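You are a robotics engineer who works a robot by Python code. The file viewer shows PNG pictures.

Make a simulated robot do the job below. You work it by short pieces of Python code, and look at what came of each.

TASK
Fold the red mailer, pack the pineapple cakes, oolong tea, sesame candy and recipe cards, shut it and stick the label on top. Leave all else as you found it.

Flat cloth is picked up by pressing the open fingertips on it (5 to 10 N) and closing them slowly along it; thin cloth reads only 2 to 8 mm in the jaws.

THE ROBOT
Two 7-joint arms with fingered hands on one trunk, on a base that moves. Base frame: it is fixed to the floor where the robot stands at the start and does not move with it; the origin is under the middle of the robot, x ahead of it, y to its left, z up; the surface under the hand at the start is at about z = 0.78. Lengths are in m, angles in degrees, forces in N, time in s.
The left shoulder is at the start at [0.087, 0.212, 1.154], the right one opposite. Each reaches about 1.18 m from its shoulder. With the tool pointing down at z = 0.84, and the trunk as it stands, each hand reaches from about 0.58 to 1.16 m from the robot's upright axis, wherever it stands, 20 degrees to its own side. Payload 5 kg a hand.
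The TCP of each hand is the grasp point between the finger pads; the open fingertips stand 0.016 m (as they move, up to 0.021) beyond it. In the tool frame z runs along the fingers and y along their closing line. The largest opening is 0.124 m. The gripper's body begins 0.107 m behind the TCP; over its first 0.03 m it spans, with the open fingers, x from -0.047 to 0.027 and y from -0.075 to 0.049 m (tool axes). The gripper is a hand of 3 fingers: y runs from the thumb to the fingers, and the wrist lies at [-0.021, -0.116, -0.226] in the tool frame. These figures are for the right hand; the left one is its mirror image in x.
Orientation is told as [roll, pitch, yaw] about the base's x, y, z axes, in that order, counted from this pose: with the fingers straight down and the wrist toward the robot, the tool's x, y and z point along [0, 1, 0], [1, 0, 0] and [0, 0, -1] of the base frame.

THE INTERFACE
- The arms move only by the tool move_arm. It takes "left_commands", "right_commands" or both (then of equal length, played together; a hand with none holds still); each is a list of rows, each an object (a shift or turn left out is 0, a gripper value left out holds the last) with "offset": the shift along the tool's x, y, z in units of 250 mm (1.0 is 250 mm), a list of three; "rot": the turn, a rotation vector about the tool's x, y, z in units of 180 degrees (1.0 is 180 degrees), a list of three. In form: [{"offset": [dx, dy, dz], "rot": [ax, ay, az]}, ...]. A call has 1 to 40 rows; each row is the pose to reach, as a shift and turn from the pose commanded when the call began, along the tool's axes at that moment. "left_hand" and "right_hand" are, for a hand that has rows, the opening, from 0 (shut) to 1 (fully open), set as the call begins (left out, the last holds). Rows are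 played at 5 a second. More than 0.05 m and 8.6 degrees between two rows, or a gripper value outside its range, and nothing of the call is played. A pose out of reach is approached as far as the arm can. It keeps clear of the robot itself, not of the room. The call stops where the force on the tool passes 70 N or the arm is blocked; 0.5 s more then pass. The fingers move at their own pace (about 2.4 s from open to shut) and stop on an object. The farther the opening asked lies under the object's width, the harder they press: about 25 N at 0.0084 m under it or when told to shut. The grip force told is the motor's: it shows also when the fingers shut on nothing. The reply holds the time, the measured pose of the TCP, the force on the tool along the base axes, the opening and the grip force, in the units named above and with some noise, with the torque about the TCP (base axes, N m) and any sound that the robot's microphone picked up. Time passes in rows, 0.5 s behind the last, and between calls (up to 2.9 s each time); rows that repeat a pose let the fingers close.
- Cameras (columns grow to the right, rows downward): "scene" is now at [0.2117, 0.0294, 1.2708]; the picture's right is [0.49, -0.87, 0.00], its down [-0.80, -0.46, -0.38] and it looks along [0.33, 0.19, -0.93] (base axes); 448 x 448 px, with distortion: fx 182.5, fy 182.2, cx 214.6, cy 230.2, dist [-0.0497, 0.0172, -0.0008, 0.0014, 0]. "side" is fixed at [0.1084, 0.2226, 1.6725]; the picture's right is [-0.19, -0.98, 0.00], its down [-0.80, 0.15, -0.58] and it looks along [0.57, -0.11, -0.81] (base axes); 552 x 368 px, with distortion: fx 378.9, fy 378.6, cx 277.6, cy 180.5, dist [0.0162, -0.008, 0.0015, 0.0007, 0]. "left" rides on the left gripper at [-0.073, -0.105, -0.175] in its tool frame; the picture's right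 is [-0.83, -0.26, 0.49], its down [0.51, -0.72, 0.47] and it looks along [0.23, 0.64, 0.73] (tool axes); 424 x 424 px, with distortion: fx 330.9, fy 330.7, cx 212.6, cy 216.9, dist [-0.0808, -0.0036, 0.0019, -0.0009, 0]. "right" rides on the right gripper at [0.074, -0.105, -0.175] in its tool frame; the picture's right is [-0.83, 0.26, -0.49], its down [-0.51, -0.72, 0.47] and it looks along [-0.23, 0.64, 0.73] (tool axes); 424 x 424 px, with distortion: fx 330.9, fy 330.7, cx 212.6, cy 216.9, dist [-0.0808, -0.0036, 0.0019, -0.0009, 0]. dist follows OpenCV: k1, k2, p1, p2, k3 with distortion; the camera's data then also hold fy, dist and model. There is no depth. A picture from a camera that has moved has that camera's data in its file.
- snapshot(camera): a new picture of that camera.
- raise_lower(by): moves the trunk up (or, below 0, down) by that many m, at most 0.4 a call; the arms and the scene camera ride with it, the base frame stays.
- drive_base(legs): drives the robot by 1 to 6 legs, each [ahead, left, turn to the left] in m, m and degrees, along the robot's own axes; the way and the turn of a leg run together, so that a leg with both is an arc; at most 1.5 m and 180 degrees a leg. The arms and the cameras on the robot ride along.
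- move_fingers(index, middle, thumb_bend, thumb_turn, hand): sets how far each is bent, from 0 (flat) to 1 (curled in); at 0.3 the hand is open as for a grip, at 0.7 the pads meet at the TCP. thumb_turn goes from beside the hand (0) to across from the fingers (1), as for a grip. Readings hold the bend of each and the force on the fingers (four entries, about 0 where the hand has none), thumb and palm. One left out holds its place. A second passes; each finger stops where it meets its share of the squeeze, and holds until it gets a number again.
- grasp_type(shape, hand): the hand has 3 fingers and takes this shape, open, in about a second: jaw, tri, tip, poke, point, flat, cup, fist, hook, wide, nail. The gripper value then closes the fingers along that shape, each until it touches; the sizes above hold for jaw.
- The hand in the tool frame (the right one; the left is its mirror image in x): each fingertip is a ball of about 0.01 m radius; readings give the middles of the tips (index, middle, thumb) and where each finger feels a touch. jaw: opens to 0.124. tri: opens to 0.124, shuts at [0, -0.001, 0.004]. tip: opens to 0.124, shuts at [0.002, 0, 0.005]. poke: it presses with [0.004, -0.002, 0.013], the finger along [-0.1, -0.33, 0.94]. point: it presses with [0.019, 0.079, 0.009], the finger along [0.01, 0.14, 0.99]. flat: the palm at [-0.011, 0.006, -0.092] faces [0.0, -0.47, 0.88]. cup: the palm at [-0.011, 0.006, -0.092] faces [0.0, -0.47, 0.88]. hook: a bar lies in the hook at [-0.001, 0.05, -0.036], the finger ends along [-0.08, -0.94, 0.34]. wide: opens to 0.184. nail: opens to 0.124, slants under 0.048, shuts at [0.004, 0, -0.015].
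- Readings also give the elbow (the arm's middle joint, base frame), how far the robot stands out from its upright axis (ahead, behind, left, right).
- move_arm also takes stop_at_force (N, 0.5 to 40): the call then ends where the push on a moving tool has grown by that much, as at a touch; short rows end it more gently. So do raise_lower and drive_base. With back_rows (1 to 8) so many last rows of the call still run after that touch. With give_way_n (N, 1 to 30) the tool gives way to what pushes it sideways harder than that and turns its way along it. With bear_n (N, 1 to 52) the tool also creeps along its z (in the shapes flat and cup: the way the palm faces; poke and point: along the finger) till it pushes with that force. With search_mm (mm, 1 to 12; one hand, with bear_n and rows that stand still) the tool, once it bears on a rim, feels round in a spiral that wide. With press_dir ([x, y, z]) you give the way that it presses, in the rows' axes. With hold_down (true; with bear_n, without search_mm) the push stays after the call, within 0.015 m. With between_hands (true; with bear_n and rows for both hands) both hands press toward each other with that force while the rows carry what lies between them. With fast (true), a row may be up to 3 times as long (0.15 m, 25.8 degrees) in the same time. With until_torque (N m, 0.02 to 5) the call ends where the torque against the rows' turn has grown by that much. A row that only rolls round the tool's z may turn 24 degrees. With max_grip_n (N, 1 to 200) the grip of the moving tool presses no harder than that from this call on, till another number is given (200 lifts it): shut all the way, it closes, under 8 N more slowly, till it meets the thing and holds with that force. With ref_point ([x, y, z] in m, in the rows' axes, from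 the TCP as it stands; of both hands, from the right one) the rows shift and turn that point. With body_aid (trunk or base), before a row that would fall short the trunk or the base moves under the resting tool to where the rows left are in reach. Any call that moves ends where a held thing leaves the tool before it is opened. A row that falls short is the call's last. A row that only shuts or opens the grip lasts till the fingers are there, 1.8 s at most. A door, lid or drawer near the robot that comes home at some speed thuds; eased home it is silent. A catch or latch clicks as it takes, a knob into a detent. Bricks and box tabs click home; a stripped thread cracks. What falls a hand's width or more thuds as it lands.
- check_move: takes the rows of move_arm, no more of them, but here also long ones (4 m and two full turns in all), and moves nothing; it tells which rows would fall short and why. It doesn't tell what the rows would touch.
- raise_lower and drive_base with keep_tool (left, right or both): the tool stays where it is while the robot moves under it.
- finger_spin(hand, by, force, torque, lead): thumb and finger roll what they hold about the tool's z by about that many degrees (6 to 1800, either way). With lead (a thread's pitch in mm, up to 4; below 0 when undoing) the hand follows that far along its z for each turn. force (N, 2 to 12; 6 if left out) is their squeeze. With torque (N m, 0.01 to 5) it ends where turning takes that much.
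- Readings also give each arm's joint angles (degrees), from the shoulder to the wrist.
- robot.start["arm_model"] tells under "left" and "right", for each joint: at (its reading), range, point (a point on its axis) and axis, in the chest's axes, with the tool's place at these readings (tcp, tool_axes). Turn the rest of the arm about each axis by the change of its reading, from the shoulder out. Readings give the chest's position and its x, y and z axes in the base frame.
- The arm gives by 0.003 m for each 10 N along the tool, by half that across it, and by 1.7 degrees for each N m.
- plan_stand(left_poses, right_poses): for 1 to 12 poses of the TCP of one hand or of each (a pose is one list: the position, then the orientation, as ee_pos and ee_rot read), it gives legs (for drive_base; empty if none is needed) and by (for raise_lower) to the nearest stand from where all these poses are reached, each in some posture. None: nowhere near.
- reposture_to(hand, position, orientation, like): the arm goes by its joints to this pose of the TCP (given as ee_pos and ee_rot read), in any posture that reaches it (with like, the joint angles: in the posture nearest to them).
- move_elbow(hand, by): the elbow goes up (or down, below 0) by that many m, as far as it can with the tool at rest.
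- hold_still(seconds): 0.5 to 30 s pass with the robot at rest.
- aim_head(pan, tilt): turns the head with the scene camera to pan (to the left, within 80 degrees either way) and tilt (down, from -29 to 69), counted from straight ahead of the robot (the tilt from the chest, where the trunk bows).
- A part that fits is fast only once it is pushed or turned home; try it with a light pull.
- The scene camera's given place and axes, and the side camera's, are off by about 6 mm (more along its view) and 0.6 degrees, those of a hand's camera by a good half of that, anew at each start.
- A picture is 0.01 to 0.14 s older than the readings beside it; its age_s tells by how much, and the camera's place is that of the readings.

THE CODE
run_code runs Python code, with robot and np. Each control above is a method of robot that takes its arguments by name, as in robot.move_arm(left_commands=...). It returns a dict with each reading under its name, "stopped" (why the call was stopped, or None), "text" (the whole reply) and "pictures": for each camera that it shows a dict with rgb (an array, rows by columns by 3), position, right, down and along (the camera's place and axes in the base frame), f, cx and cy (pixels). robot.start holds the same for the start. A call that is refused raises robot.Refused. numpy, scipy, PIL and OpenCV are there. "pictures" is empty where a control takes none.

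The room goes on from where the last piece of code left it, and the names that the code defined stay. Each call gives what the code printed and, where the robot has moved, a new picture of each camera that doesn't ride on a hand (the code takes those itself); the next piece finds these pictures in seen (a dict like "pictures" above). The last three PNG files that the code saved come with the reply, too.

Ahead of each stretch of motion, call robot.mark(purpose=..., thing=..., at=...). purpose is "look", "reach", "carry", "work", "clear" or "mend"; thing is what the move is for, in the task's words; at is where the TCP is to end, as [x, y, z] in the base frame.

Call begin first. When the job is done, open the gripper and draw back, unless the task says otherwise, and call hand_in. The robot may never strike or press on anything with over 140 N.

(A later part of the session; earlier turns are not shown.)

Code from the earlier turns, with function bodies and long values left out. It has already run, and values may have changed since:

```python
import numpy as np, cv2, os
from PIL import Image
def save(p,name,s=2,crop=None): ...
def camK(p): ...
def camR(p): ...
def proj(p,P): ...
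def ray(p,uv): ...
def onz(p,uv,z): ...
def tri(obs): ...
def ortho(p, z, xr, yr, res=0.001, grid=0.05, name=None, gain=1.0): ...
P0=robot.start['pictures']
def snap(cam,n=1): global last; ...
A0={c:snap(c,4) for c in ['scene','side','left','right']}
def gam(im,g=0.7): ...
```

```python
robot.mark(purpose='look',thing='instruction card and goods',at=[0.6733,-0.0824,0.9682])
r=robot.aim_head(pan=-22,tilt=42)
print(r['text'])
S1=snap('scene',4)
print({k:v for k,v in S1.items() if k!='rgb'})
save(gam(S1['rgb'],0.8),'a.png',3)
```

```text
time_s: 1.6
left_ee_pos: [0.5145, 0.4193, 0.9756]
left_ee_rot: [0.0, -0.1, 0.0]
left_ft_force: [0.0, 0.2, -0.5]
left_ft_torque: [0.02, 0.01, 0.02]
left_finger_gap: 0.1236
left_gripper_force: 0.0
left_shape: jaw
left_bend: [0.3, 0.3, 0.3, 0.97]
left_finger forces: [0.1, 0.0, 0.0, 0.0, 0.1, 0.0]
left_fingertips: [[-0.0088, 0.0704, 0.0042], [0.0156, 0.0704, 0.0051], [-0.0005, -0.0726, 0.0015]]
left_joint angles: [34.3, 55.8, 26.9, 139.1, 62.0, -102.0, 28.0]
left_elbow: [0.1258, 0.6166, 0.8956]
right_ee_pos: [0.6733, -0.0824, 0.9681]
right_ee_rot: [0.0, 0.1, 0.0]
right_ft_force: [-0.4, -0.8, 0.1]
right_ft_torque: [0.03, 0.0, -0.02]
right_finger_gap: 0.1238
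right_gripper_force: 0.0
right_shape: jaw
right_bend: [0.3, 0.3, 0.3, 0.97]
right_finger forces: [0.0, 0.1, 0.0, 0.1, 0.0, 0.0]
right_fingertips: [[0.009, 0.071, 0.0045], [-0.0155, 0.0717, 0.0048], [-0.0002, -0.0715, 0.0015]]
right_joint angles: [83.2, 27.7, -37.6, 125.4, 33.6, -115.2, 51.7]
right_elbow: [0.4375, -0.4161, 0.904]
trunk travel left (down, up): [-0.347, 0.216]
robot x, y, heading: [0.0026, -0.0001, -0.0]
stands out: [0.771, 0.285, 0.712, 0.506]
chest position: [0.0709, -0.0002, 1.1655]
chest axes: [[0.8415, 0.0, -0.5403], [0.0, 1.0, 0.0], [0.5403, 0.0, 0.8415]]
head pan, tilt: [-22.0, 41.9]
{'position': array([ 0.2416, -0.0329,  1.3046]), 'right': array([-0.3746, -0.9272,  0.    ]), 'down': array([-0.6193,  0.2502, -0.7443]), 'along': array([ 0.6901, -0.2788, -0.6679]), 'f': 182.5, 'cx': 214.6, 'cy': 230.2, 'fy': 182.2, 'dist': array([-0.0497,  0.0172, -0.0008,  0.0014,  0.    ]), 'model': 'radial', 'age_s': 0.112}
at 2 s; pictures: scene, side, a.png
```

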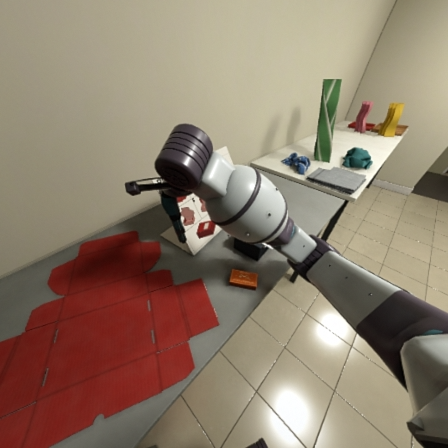

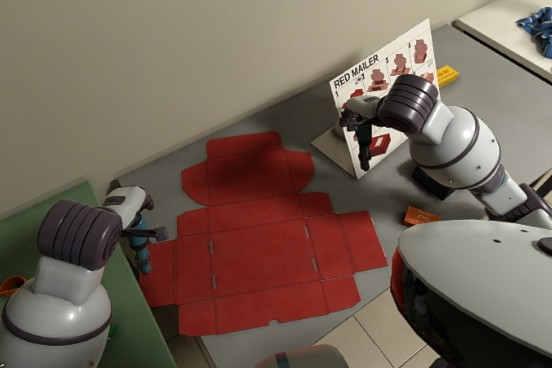

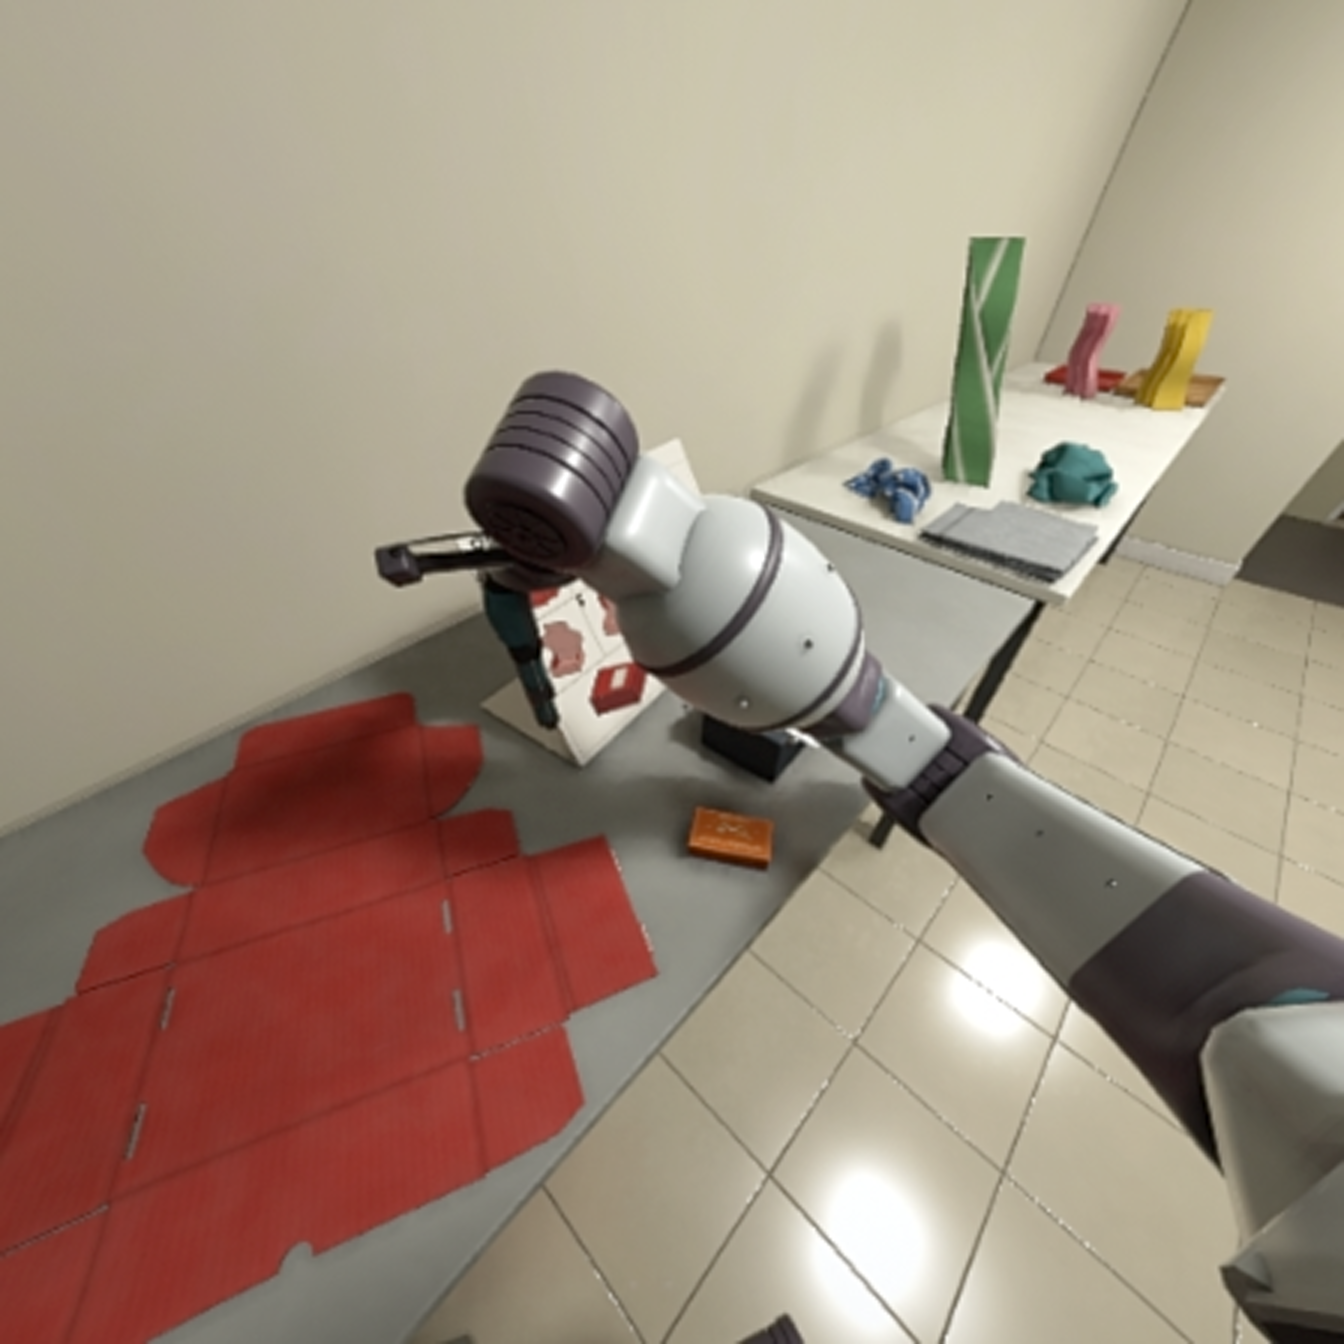

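```python
from scipy.spatial.transform import Rotation as Rot
from scipy.optimize import least_squares
AM=robot.start['arm_model']
R0=np.array([[0,1,0],[1,0,0],[0,0,-1.0]]).T   # columns: tool axes in base
def rpy2R(rpy): return Rot.from_euler('xyz',rpy,degrees=True).as_matrix()@R0
def R2rpy(R): return Rot.from_matrix(R@R0.T).as_euler('xyz',degrees=True)
def rv(ax,deg):
    ax=np.asarray(ax,float); return Rot.from_rotvec(ax/np.linalg.norm(ax)*np.radians(deg)).as_matrix()
def rodr(a,t):
    K=np.array([[0,-a[2],a[1]],[a[2],0,-a[0]],[-a[1],a[0],0]]); return np.eye(3)+np.sin(t)*K+(1-np.cos(t))*K@K
AMX={h:dict(at=np.array(AM[h]['at']),pt=np.array(AM[h]['point']),ax=np.array(AM[h]['axis'])/np.linalg.norm(AM[h]['axis'],axis=1,keepdims=True),rng=np.array(AM[h]['range']),tcp=np.array(AM[h]['tcp']),R=Rot.from_matrix(np.array(AM[h]['tool_axes']).T).as_matrix()) for h in AM}
def fk(h,q,chest):
    m=AMX[h]; R=np.array(chest[1]).T.copy(); t=np.array(chest[0],float)
    pts=[];axs=[]
    for i in range(7):
        pts.append(R@m['pt'][i]+t); axs.append(R@m['ax'][i])
        Ri=rodr(m['ax'][i],np.radians(q[i]-m['at'][i])); ti=m['pt'][i]-Ri@m['pt'][i]
        t=R@ti+t; R=R@Ri
    return R@m['tcp']+t,R@m['R'],np.array(pts),np.array(axs)
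def ik(h,p,R,chest,q0,margin=2,iters=150):
    m=AMX[h]; q=np.array(q0,float); lo=m['rng'][:,0]+margin; hi=m['rng'][:,1]-margin
    q=np.clip(q,lo,hi)
    for it in range(iters):
        pp,RR,pts,axs=fk(h,q,chest)
        e=np.r_[p-pp,0.3*Rot.from_matrix(R@RR.T).as_rotvec()]
        if np.linalg.norm(e)<2e-4: break
        J=np.r_[np.cross(axs,pp-pts).T,0.3*axs.T]
        w=np.ones(7)
        for k in range(3):
            Jw=J*w
            dq=np.degrees(Jw.T@np.linalg.solve(Jw@Jw.T+1e-4*np.eye(6),e))
            bad=((q<=lo+1e-6)&(dq<0))|((q>=hi-1e-6)&(dq>0))
            if not bad.any(): break
            w[bad]=0
        mx=np.abs(dq).max()
        if mx>10: dq*=10/mx
        q=np.clip(q+dq,lo,hi)
    return q,np.linalg.norm(e),pts
st=r
def chest_of(s): return (np.array(s['chest position']),np.array(s['chest axes']))
for h in ['left','right']:
    p,R,pts,axs=fk(h,st[h+'_joint angles'],chest_of(st)); print(p,R2rpy(R)); print(pts.round(3)); print((R.T@axs[6]).round(3),(R.T@(pts[5]-p)).round(3),(R.T@(pts[6]-p)).round(3))
# green table corners
print(tri([(A0['scene'],(161.5,89.5)),(A0['side'],(88,181))]))
# card corners
print('card BL',tri([(A0['scene'],(331,191.5)),(A0['side'],(357.5,178.5)),(A0['right'],(170.5,343)),(S1,(194,255))]))
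print('card TL',tri([(A0['side'],(329,82)),(A0['right'],(279.5,61.5))]))
print('card TR',tri([(A0['side'],(428.5,18)),(S1,(226.5,146))]))
print('card foot',tri([(A0['scene'],(315,147.5)),(A0['side'],(310.5,143)),(A0['right'],(148,196)),(S1,(160.5,235))]))
```

```text
[0.51634922 0.41858195 0.97509741] [-0.04901568  0.03243916 -0.00280318]
[[0.088 0.128 1.155]
 [0.088 0.212 1.155]
 [0.09  0.33  1.074]
 [0.127 0.616 0.9  ]
 [0.231 0.578 0.995]
 [0.401 0.44  1.201]
 [0.434 0.44  1.157]]
[-0.    -0.602 -0.799] [ 0.021 -0.116 -0.226] [ 0.021 -0.083 -0.182]
[ 0.67658746 -0.08262529  0.96678612] [ 0.02126174  0.06730113 -0.08251193]
[[ 0.088 -0.128  1.155]
 [ 0.088 -0.212  1.155]
 [ 0.186 -0.279  1.074]
 [ 0.441 -0.415  0.901]
 [ 0.503 -0.317  0.989]
 [ 0.561 -0.104  1.192]
 [ 0.594 -0.104  1.148]]
[0.    0.602 0.799] [-0.021 -0.116 -0.225] [-0.021 -0.083 -0.182]
(array([0.81533914, 0.62496077, 0.8119717 ]), [array([ 0.1, -0.2]), array([-0.1,  0.3])])
card BL (array([ 0.69691696, -0.13081201,  0.77343664]), [array([-1.2, -0.3]), array([0.8, 2.9]), array([ 2.5, -1.7]), array([-0.3, -1.6])])
card TL (array([ 0.83392054, -0.04937329,  1.03905008]), [array([-0.2,  0.2]), array([0.8, 0.2])])
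card TR (array([ 1.08300353, -0.43464035,  1.02149621]), [array([ 0.2, -0. ]), array([-0.1,  0. ])])
card foot (array([ 0.87190862, -0.02941696,  0.76181865]), [array([-0.7,  0.6]), array([-0.6,  1.5]), array([2.2, 1.2]), array([-0.4, -1.5])])
at 2 s; pictures: none, as the robot has not moved
```

```python
robot.mark(purpose='reach',thing='red mailer (working stand)',at=[0.37,0.07,0.968])
r=robot.drive_base(legs=[[-0.30,0.15,0]])
def brief(r,hands=('left','right')):
    print('t',r['time_s'],'stopped:',r['stopped'])
    for h in hands:
        if h+'_ee_pos' in r:
            print(h,'pos',r[h+'_ee_pos'],'rot',r[h+'_ee_rot'],'F',r[h+'_ft_force'],'T',r[h+'_ft_torque'],'gap',r[h+'_finger_gap'],'gf',r[h+'_gripper_force'],'ff',r[h+'_finger forces'],'\n   q',r[h+'_joint angles'],'elbow',r[h+'_elbow'])
    known=('time_s','left_','right_','trunk travel','robot x','stands out','chest','head pan')
    for l in r['text'].split('\n'):
        if not l.startswith(known): print('  >>',l)
brief(r); print(r['robot x, y, heading'],r['chest position'])
st=r
A1={c:snap(c,4) for c in ['scene','side','left','right']}
save(gam(A1['side']['rgb'],0.9),'a.png',5,(300,0,552,250))
save(gam(A1['right']['rgb'],0.8),'b.png',2.5)
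save(gam(A1['scene']['rgb'],0.9),'c.png',3)
```

```text
t 4.2 stopped: None
left pos [0.2143, 0.5729, 0.9756] rot [0.0, 0.0, 0.5] F [-0.3, 0.5, 0.8] T [-0.06, -0.04, 0.04] gap 0.1236 gf 0.1 ff [0.1, 0.0, 0.0, 0.0, 0.1, 0.0] 
   q [34.3, 55.8, 26.9, 139.1, 62.0, -102.0, 28.0] elbow [-0.1757, 0.7661, 0.9005]
right pos [0.3797, 0.0732, 0.967] rot [0.0, -0.1, 0.6] F [-0.8, -0.1, -0.2] T [0.03, -0.03, -0.01] gap 0.1238 gf 0.1 ff [0.1, 0.0, 0.0, 0.0, 0.0, 0.0] 
   q [83.2, 27.7, -37.6, 125.5, 33.6, -115.2, 51.7] elbow [0.1474, -0.2587, 0.9015]
[-0.2956, 0.1499, 0.6] [-0.2268, 0.1505, 1.1657]
at 4 s; pictures: scene, side, a.png, b.png, c.png
```

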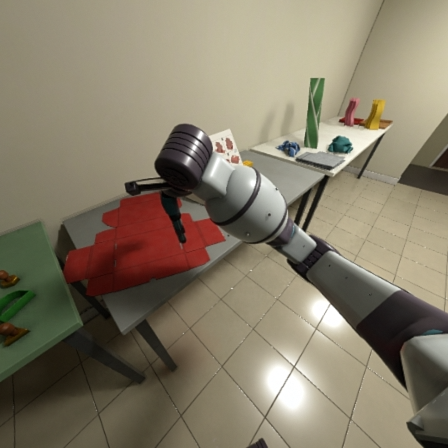

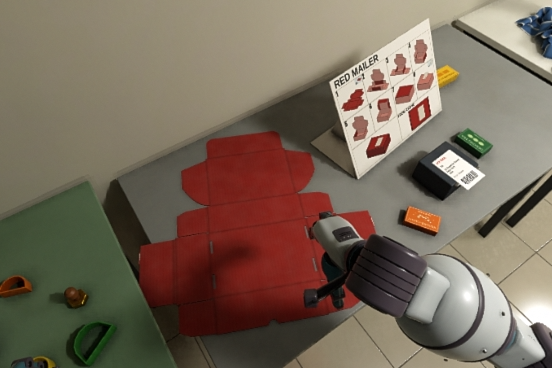

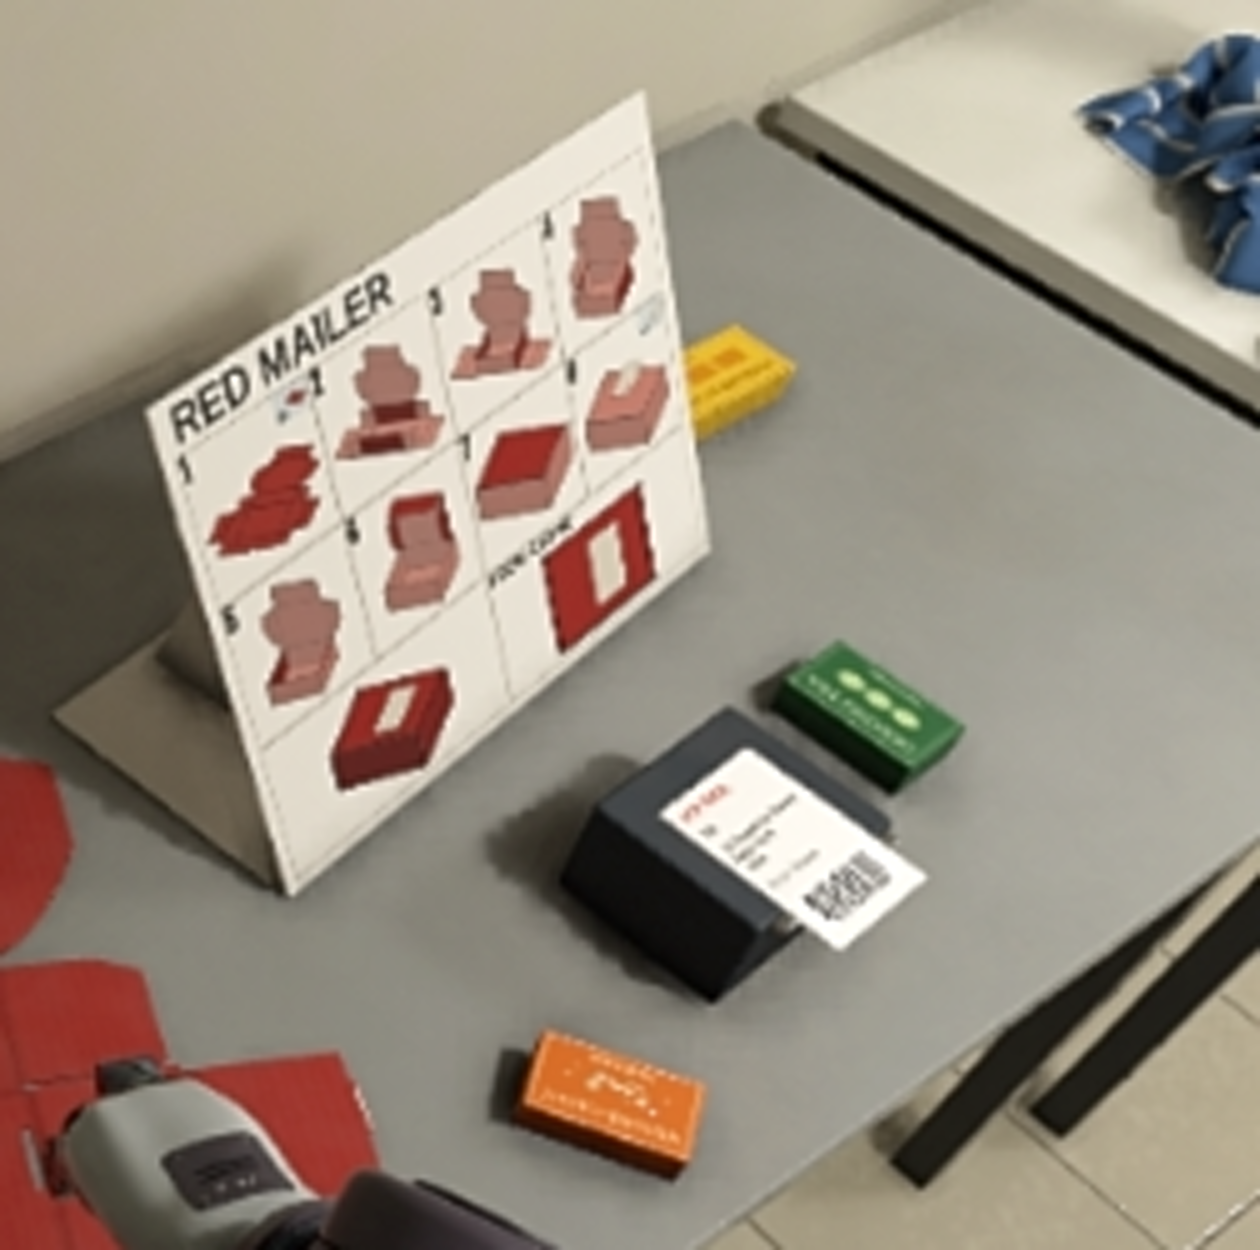

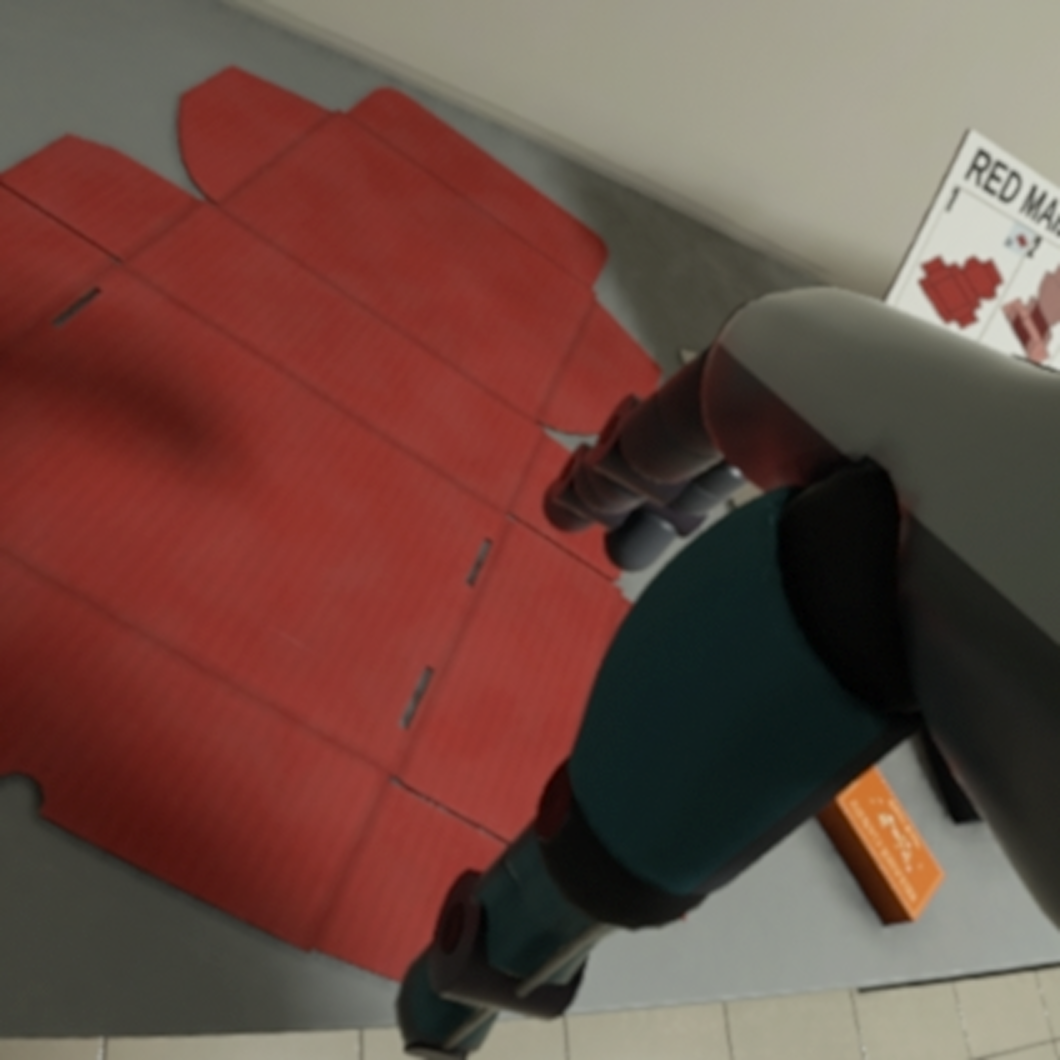

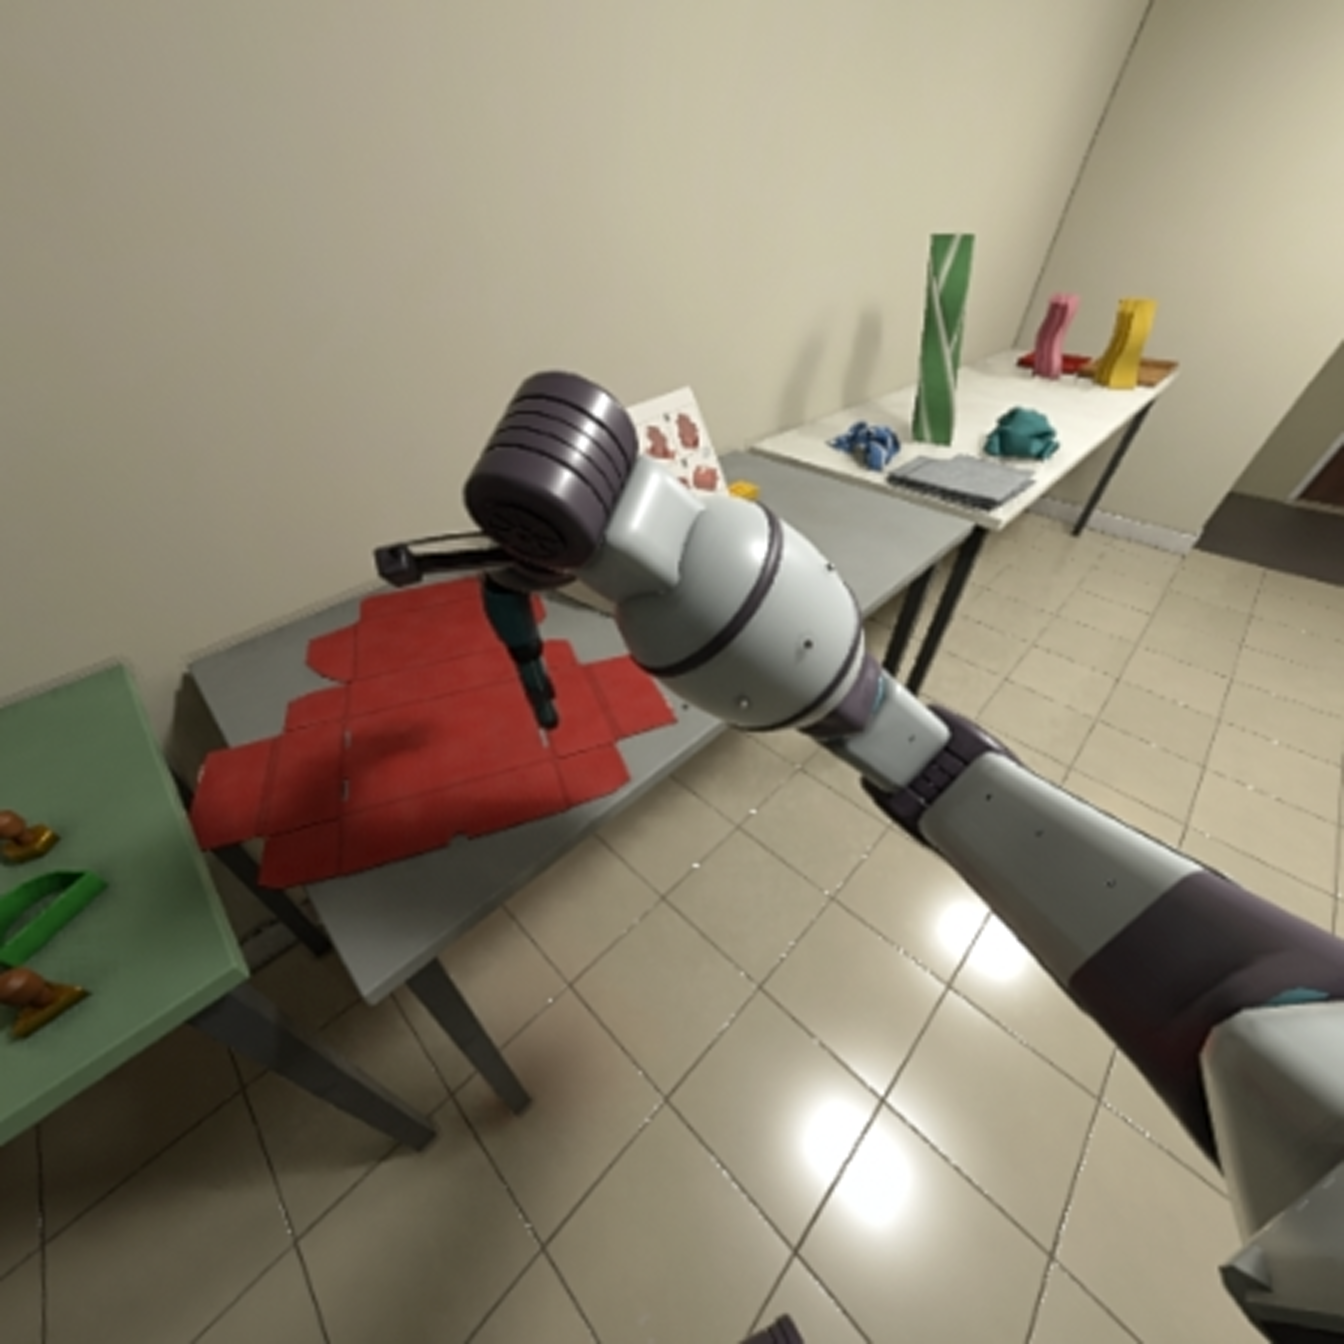

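```python
Sd=snap('side',16)
src=np.float32([[329,82],[428.5,18],[442,110],[357.5,178.5]]); W,H=1380,1000
M=cv2.getPerspectiveTransform(np.float32([[0,0],[W,0],[W,H],[0,H]]),src)
im=cv2.warpPerspective(Sd['rgb'],M,(W,H),flags=cv2.INTER_LANCZOS4|cv2.WARP_INVERSE_MAP)
Image.fromarray(im).save('a.png')
save(gam(A1['left']['rgb'],0.8),'b.png',2.5)
ortho(A1['right'],0.782,(0.3,0.96),(-0.1,0.5),res=0.0006,name='c.png',gain=1.5)
```

```text
at 4 s; pictures: a.png, b.png, c.png
```

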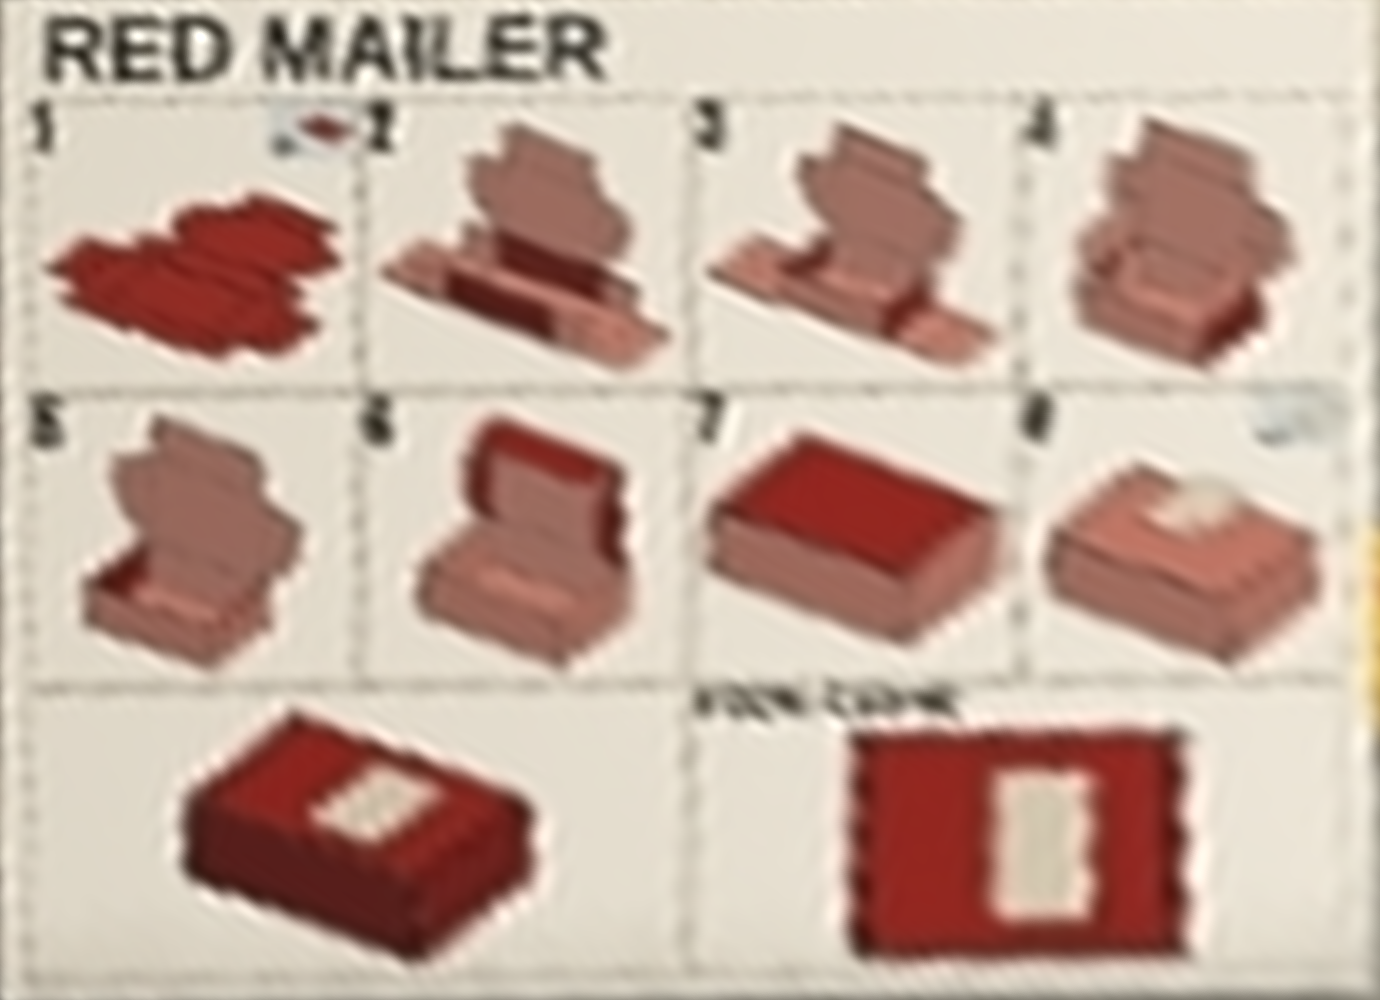

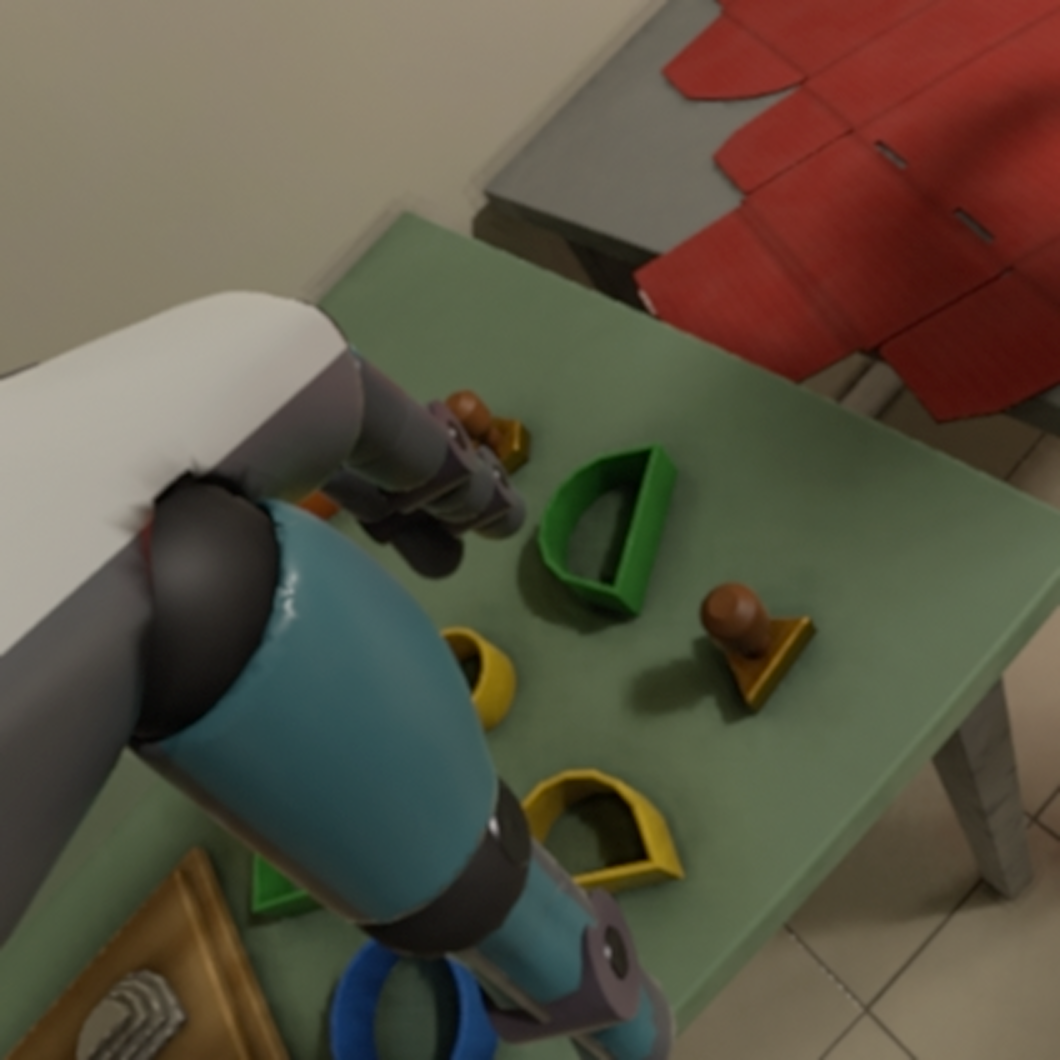

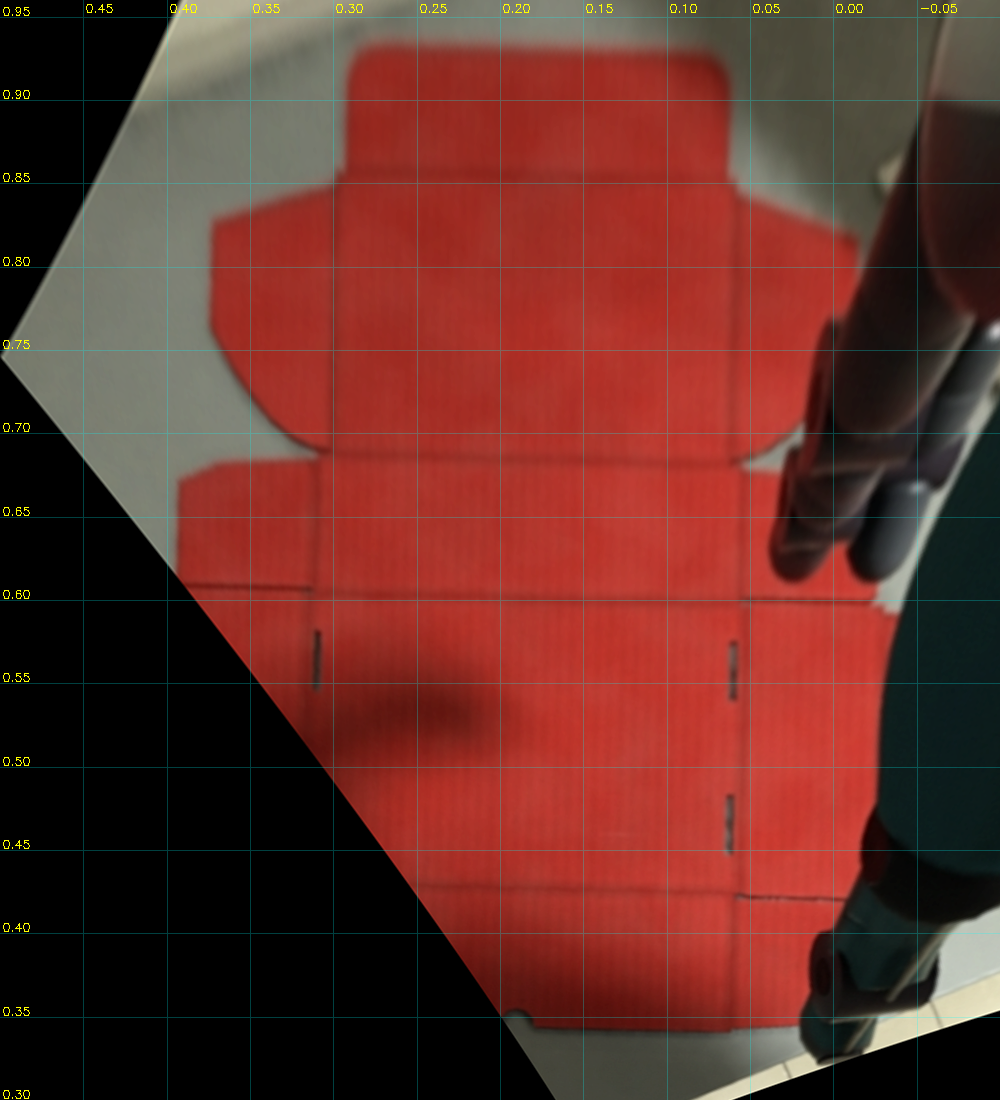

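```python
from scipy.ndimage import map_coordinates, gaussian_filter
CAL={c:np.zeros(6) for c in ['scene','side','left','right']}
def corr(p,c,x=None):
    x=CAL[c] if x is None else x
    R=camR(p); q=dict(p)
    q['position']=p['position']+R.T@x[:3]
    Rn=Rot.from_rotvec(x[3:]).as_matrix()@R
    q['right'],q['down'],q['along']=Rn
    return q
def redness(im):
    f=im.astype(float); s=f.sum(2)+30
    return (f[...,0]-0.5*(f[...,1]+f[...,2]))/s
G=dict(L=0.1275,W=0.088,H=0.083,HB=0.083,E=0.082,S=0.086,T=0.008,I=0.081,WI=0.082,LD=0.170,LW=0.120,WG=0.074,TK=0.075,TW=0.114,sv=0.1225,s0=0.029,s1=0.063)
def flat_edges(g):
    # list of (p,q) with the red side on the left going p->q, in (u,v); only v>0 half, mirrored later
    L,W,H,HB=g['L'],g['W'],g['H'],g['HB']
    e=[]
    e.append(((-W-H,L-0.005),(-W-H,0.02)))
    e.append(((-W-0.008,L+g['E']),(-W-H+0.02,L+g['E'])))
    e.append(((W+HB-0.02,L+g['E']),(W+0.008,L+g['E'])))
    v1=L+g['S']+g['T']; v2=v1+g['I']
    e.append(((g['WI'],v1+0.005),(g['WI'],v2-0.005)))
    e.append(((-g['WI'],v2-0.005),(-g['WI'],v1+0.005)))
    e.append(((0.022,v2),(-0.022,v2)))
    e.append(((0.078,v2),(0.068,v2))); e.append(((-0.068,v2),(-0.078,v2)))
    u1=W+HB+g['LD']
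    e.append(((u1-0.038,g['LW']+g['WG']),(u1-0.085,g['LW']+g['WG'])))
    e.append(((u1+g['TK']-0.022,g['TW']),(u1+0.008,g['TW'])))
    e.append(((u1+g['TK'],0.0),(u1+g['TK'],g['TW']-0.022)))
    return e+[((b[0],-b[1]),(a[0],-a[1])) for a,b in e]
def flat_lines(g):
    L,W,H,HB=g['L'],g['W'],g['H'],g['HB']; u1=W+HB+g['LD']
    e=[((-W,0.005),(-W,L-0.01)),((W,0.005),(W,L-0.01)),((W+HB,0.005),(W+HB,0.11)),((u1,0.005),(u1,0.10)),
       ((-0.022,L),(0.022,L)),((W+HB+0.01,g['LW']),(u1-0.01,g['LW'])),((-0.07,L+g['S']+g['T']/2),(0.07,L+g['S']+g['T']/2))]
    return e+[((b[0],-b[1]),(a[0],-a[1])) for a,b in e]
def b2w(bp,uv,z=None):
    uv=np.atleast_2d(uv); c,s=np.cos(bp[2]),np.sin(bp[2])
    return np.c_[bp[0]+c*uv[:,0]-s*uv[:,1],bp[1]+s*uv[:,0]+c*uv[:,1],np.full(len(uv),bp[3]) if uv.shape[1]==2 else bp[3]+uv[:,2]]
def samp(edges,ns):
    return np.concatenate([np.array(a)+(np.array(b)-np.array(a))*np.linspace(0,1,n)[:,None] for (a,b),n in zip(edges,ns)])
views=[('scene',A0['scene']),('scene',S1),('scene',A1['scene']),('side',A0['side']),('side',A1['side']),('left',A0['left']),('left',A1['left']),('right',A0['right']),('right',A1['right'])]
E0=flat_edges(G); NS=[max(2,int(np.linalg.norm(np.subtract(a,b))/0.008)) for a,b in E0]
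L0=flat_lines(G); NL=[max(2,int(np.linalg.norm(np.subtract(a,b))/0.012)) for a,b in L0]
DIR=np.concatenate([np.tile((np.subtract(b,a))/np.linalg.norm(np.subtract(a,b)),(n,1)) for (a,b),n in zip(E0+L0,NS+NL)])
OUT=np.c_[DIR[:,1],-DIR[:,0]]; nE=sum(NS)
def measure(bp,g,rng):
    obs=[]
    U=np.r_[samp(flat_edges(g),NS),samp(flat_lines(g),NL)]
    for c,p in views:
        q=corr(p,c); rd=redness(p['rgb']); R_=p['rgb'][...,0].astype(float); Hh,Ww=rd.shape
        uv=proj(q,b2w(bp,U)); t=proj(q,b2w(bp,U+DIR*0.002))-uv; o=proj(q,b2w(bp,U+OUT*0.002))-uv
        t/=np.linalg.norm(t,axis=1,keepdims=True)+1e-9; n=np.c_[t[:,1],-t[:,0]]; n*=np.sign((n*o).sum(1))[:,None]
        idx=[];pts=[];ns=[]
        for i in range(len(U)):
            if not(8<uv[i,0]<Ww-8 and 8<uv[i,1]<Hh-8): continue
            rr=rng*(1.6 if c in('left','right') else 1)
            s=np.arange(-rr-2,rr+2.01,0.25)
            P=uv[i][None,None]+s[:,None,None]*n[i]+np.arange(-2,3)[None,:,None]*t[i]
            pr=map_coordinates(rd,[P[...,1],P[...,0]],order=1).mean(1)
            if i<nE:
                gch=p['rgb'].astype(float); d=gch[...,0]-gch[...,1]
                pd=map_coordinates(d,[P[...,1],P[...,0]],order=1).mean(1)
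                if pr[:3].mean()<0.25 or pr[-3:].mean()>0.1: continue
                mid=0.5*(pd[:3].mean()+pd[-3:].mean()); k=np.where((pd[:-1]>=mid)&(pd[1:]<mid))[0]
                if len(k)!=1: continue
                k=k[0]; ss=s[k]+0.25*(pd[k]-mid)/(pd[k]-pd[k+1])
            else:
                if pr.min()<0.25: continue
                pd=gaussian_filter(map_coordinates(R_,[P[...,1],P[...,0]],order=3).mean(1),2); pd=pd-np.linspace(pd[0],pd[-1],len(pd))
                k=pd.argmin()
                if pd[k]>-3 or k<3 or k>len(pd)-4: continue
                ss=s[k]
            idx.append(i);pts.append(uv[i]+ss*n[i]);ns.append(n[i])
        obs.append((np.array(idx,int),np.array(pts).reshape(-1,2),np.array(ns).reshape(-1,2)))
    return obs
keys=['L','W','H','HB','E','S','I','WI','LD','LW','WG','TK','TW']
cams=['scene','side','left','right']
sig={'scene':[.004,.004,.007,.007,.007,.007],'side':[.004,.004,.007,.007,.007,.007],'left':[.002,.002,.004,.004,.004,.004],'right':[.002,.002,.004,.004,.004,.004]}
bp=np.array([0.514,0.184,np.radians(-1.2),0.78]); g=dict(G)
for it,rng in enumerate([5,3,2,1.5]):
    obs=measure(bp,g,rng)
    def res(x):
        gg=dict(g); gg.update(zip(keys,x[4:4+len(keys)])); U=b2w(x[:4],np.r_[samp(flat_edges(gg),NS),samp(flat_lines(gg),NL)])
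        cx=x[4+len(keys):].reshape(4,6); out=[]
        for (c,p),(idx,pts,ns) in zip(views,obs):
            if len(idx): out.append(((proj(corr(p,c,cx[cams.index(c)]),U[idx])-pts)*ns).sum(1)/0.7)
        for i,c in enumerate(cams): out.append(cx[i]/sig[c])
        return np.concatenate(out)
    x0=np.r_[bp,[g[k] for k in keys],np.concatenate([CAL[c] for c in cams])]
    s=least_squares(res,x0,loss='soft_l1',x_scale=0.003)
    bp=s.x[:4]; g.update(zip(keys,s.x[4:4+len(keys)]))
    for i,c in enumerate(cams): CAL[c]=s.x[4+len(keys):].reshape(4,6)[i]
    print([len(o[0]) for o in obs],np.median(np.abs(s.fun))*0.7,bp.round(4),np.degrees(bp[2]))
print({k:round(v,4) for k,v in g.items()})
for c in cams: print(c,(CAL[c][:3]*1000).round(1),np.degrees(CAL[c][3:]).round(2))
cov=np.linalg.inv(s.jac.T@s.jac); print(np.sqrt(np.diag(cov))[:4])
```

```text
[246, 199, 179, 231, 199, 108, 68, 54, 142] 0.15504333472960538 [ 0.5113  0.185  -0.0218  0.7859] -1.2500868921649593
[250, 212, 201, 234, 206, 106, 66, 55, 141] 0.14309953003313064 [ 0.5117  0.1855 -0.0217  0.785 ] -1.2414170145351493
[250, 212, 216, 233, 205, 105, 66, 55, 142] 0.11979676132740721 [ 0.5117  0.1853 -0.0212  0.7846] -1.213687517301884
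[250, 213, 221, 233, 205, 106, 67, 55, 142] 0.11774571885439193 [ 0.5117  0.1851 -0.0208  0.7842] -1.1937190468057686
{'L': np.float64(0.1302), 'W': np.float64(0.0866), 'H': np.float64(0.0828), 'HB': np.float64(0.083), 'E': np.float64(0.0789), 'S': np.float64(0.0856), 'T': 0.008, 'I': np.float64(0.0777), 'WI': np.float64(0.0824), 'LD': np.float64(0.169), 'LW': np.float64(0.1194), 'WG': np.float64(0.0736), 'TK': np.float64(0.0768), 'TW': np.float64(0.1146), 'sv': 0.1225, 's0': 0.029, 's1': 0.063}
scene [-3.4 -7.6 -1.5] [ 0.1  -0.07 -0.42]
side [-1.   6.   3.6] [-0.03 -0.1  -0.31]
left [ 0.4 -1.7  2.6] [0.24 0.34 0.34]
right [-0.6  0.  -1.6] [ 0.03 -0.1   0.25]
[0.00056798 0.00099133 0.00084488 0.00187788]
at 4 s; pictures: none, as the robot has not moved
```

```python
_snap=snap
def snap(cam,n=1): return corr(_snap(cam,1),cam)
C0={c:corr(A0[c],c) for c in A0}; C1={c:corr(A1[c],c) for c in A1}; CS1=corr(S1,'scene')
ortho(C1['side'],0.783,(0.15,1.35),(-1.0,0.65),res=0.0012,name='a.png',gain=1.2,grid=0.1)
save(gam(A1['left']['rgb'],0.7),'b.png',5,(140,40,424,260))
save(gam(A1['scene']['rgb'],0.7),'c.png',8,(20,200,180,350))
```

```text
at 4 s; pictures: a.png, b.png, c.png
```

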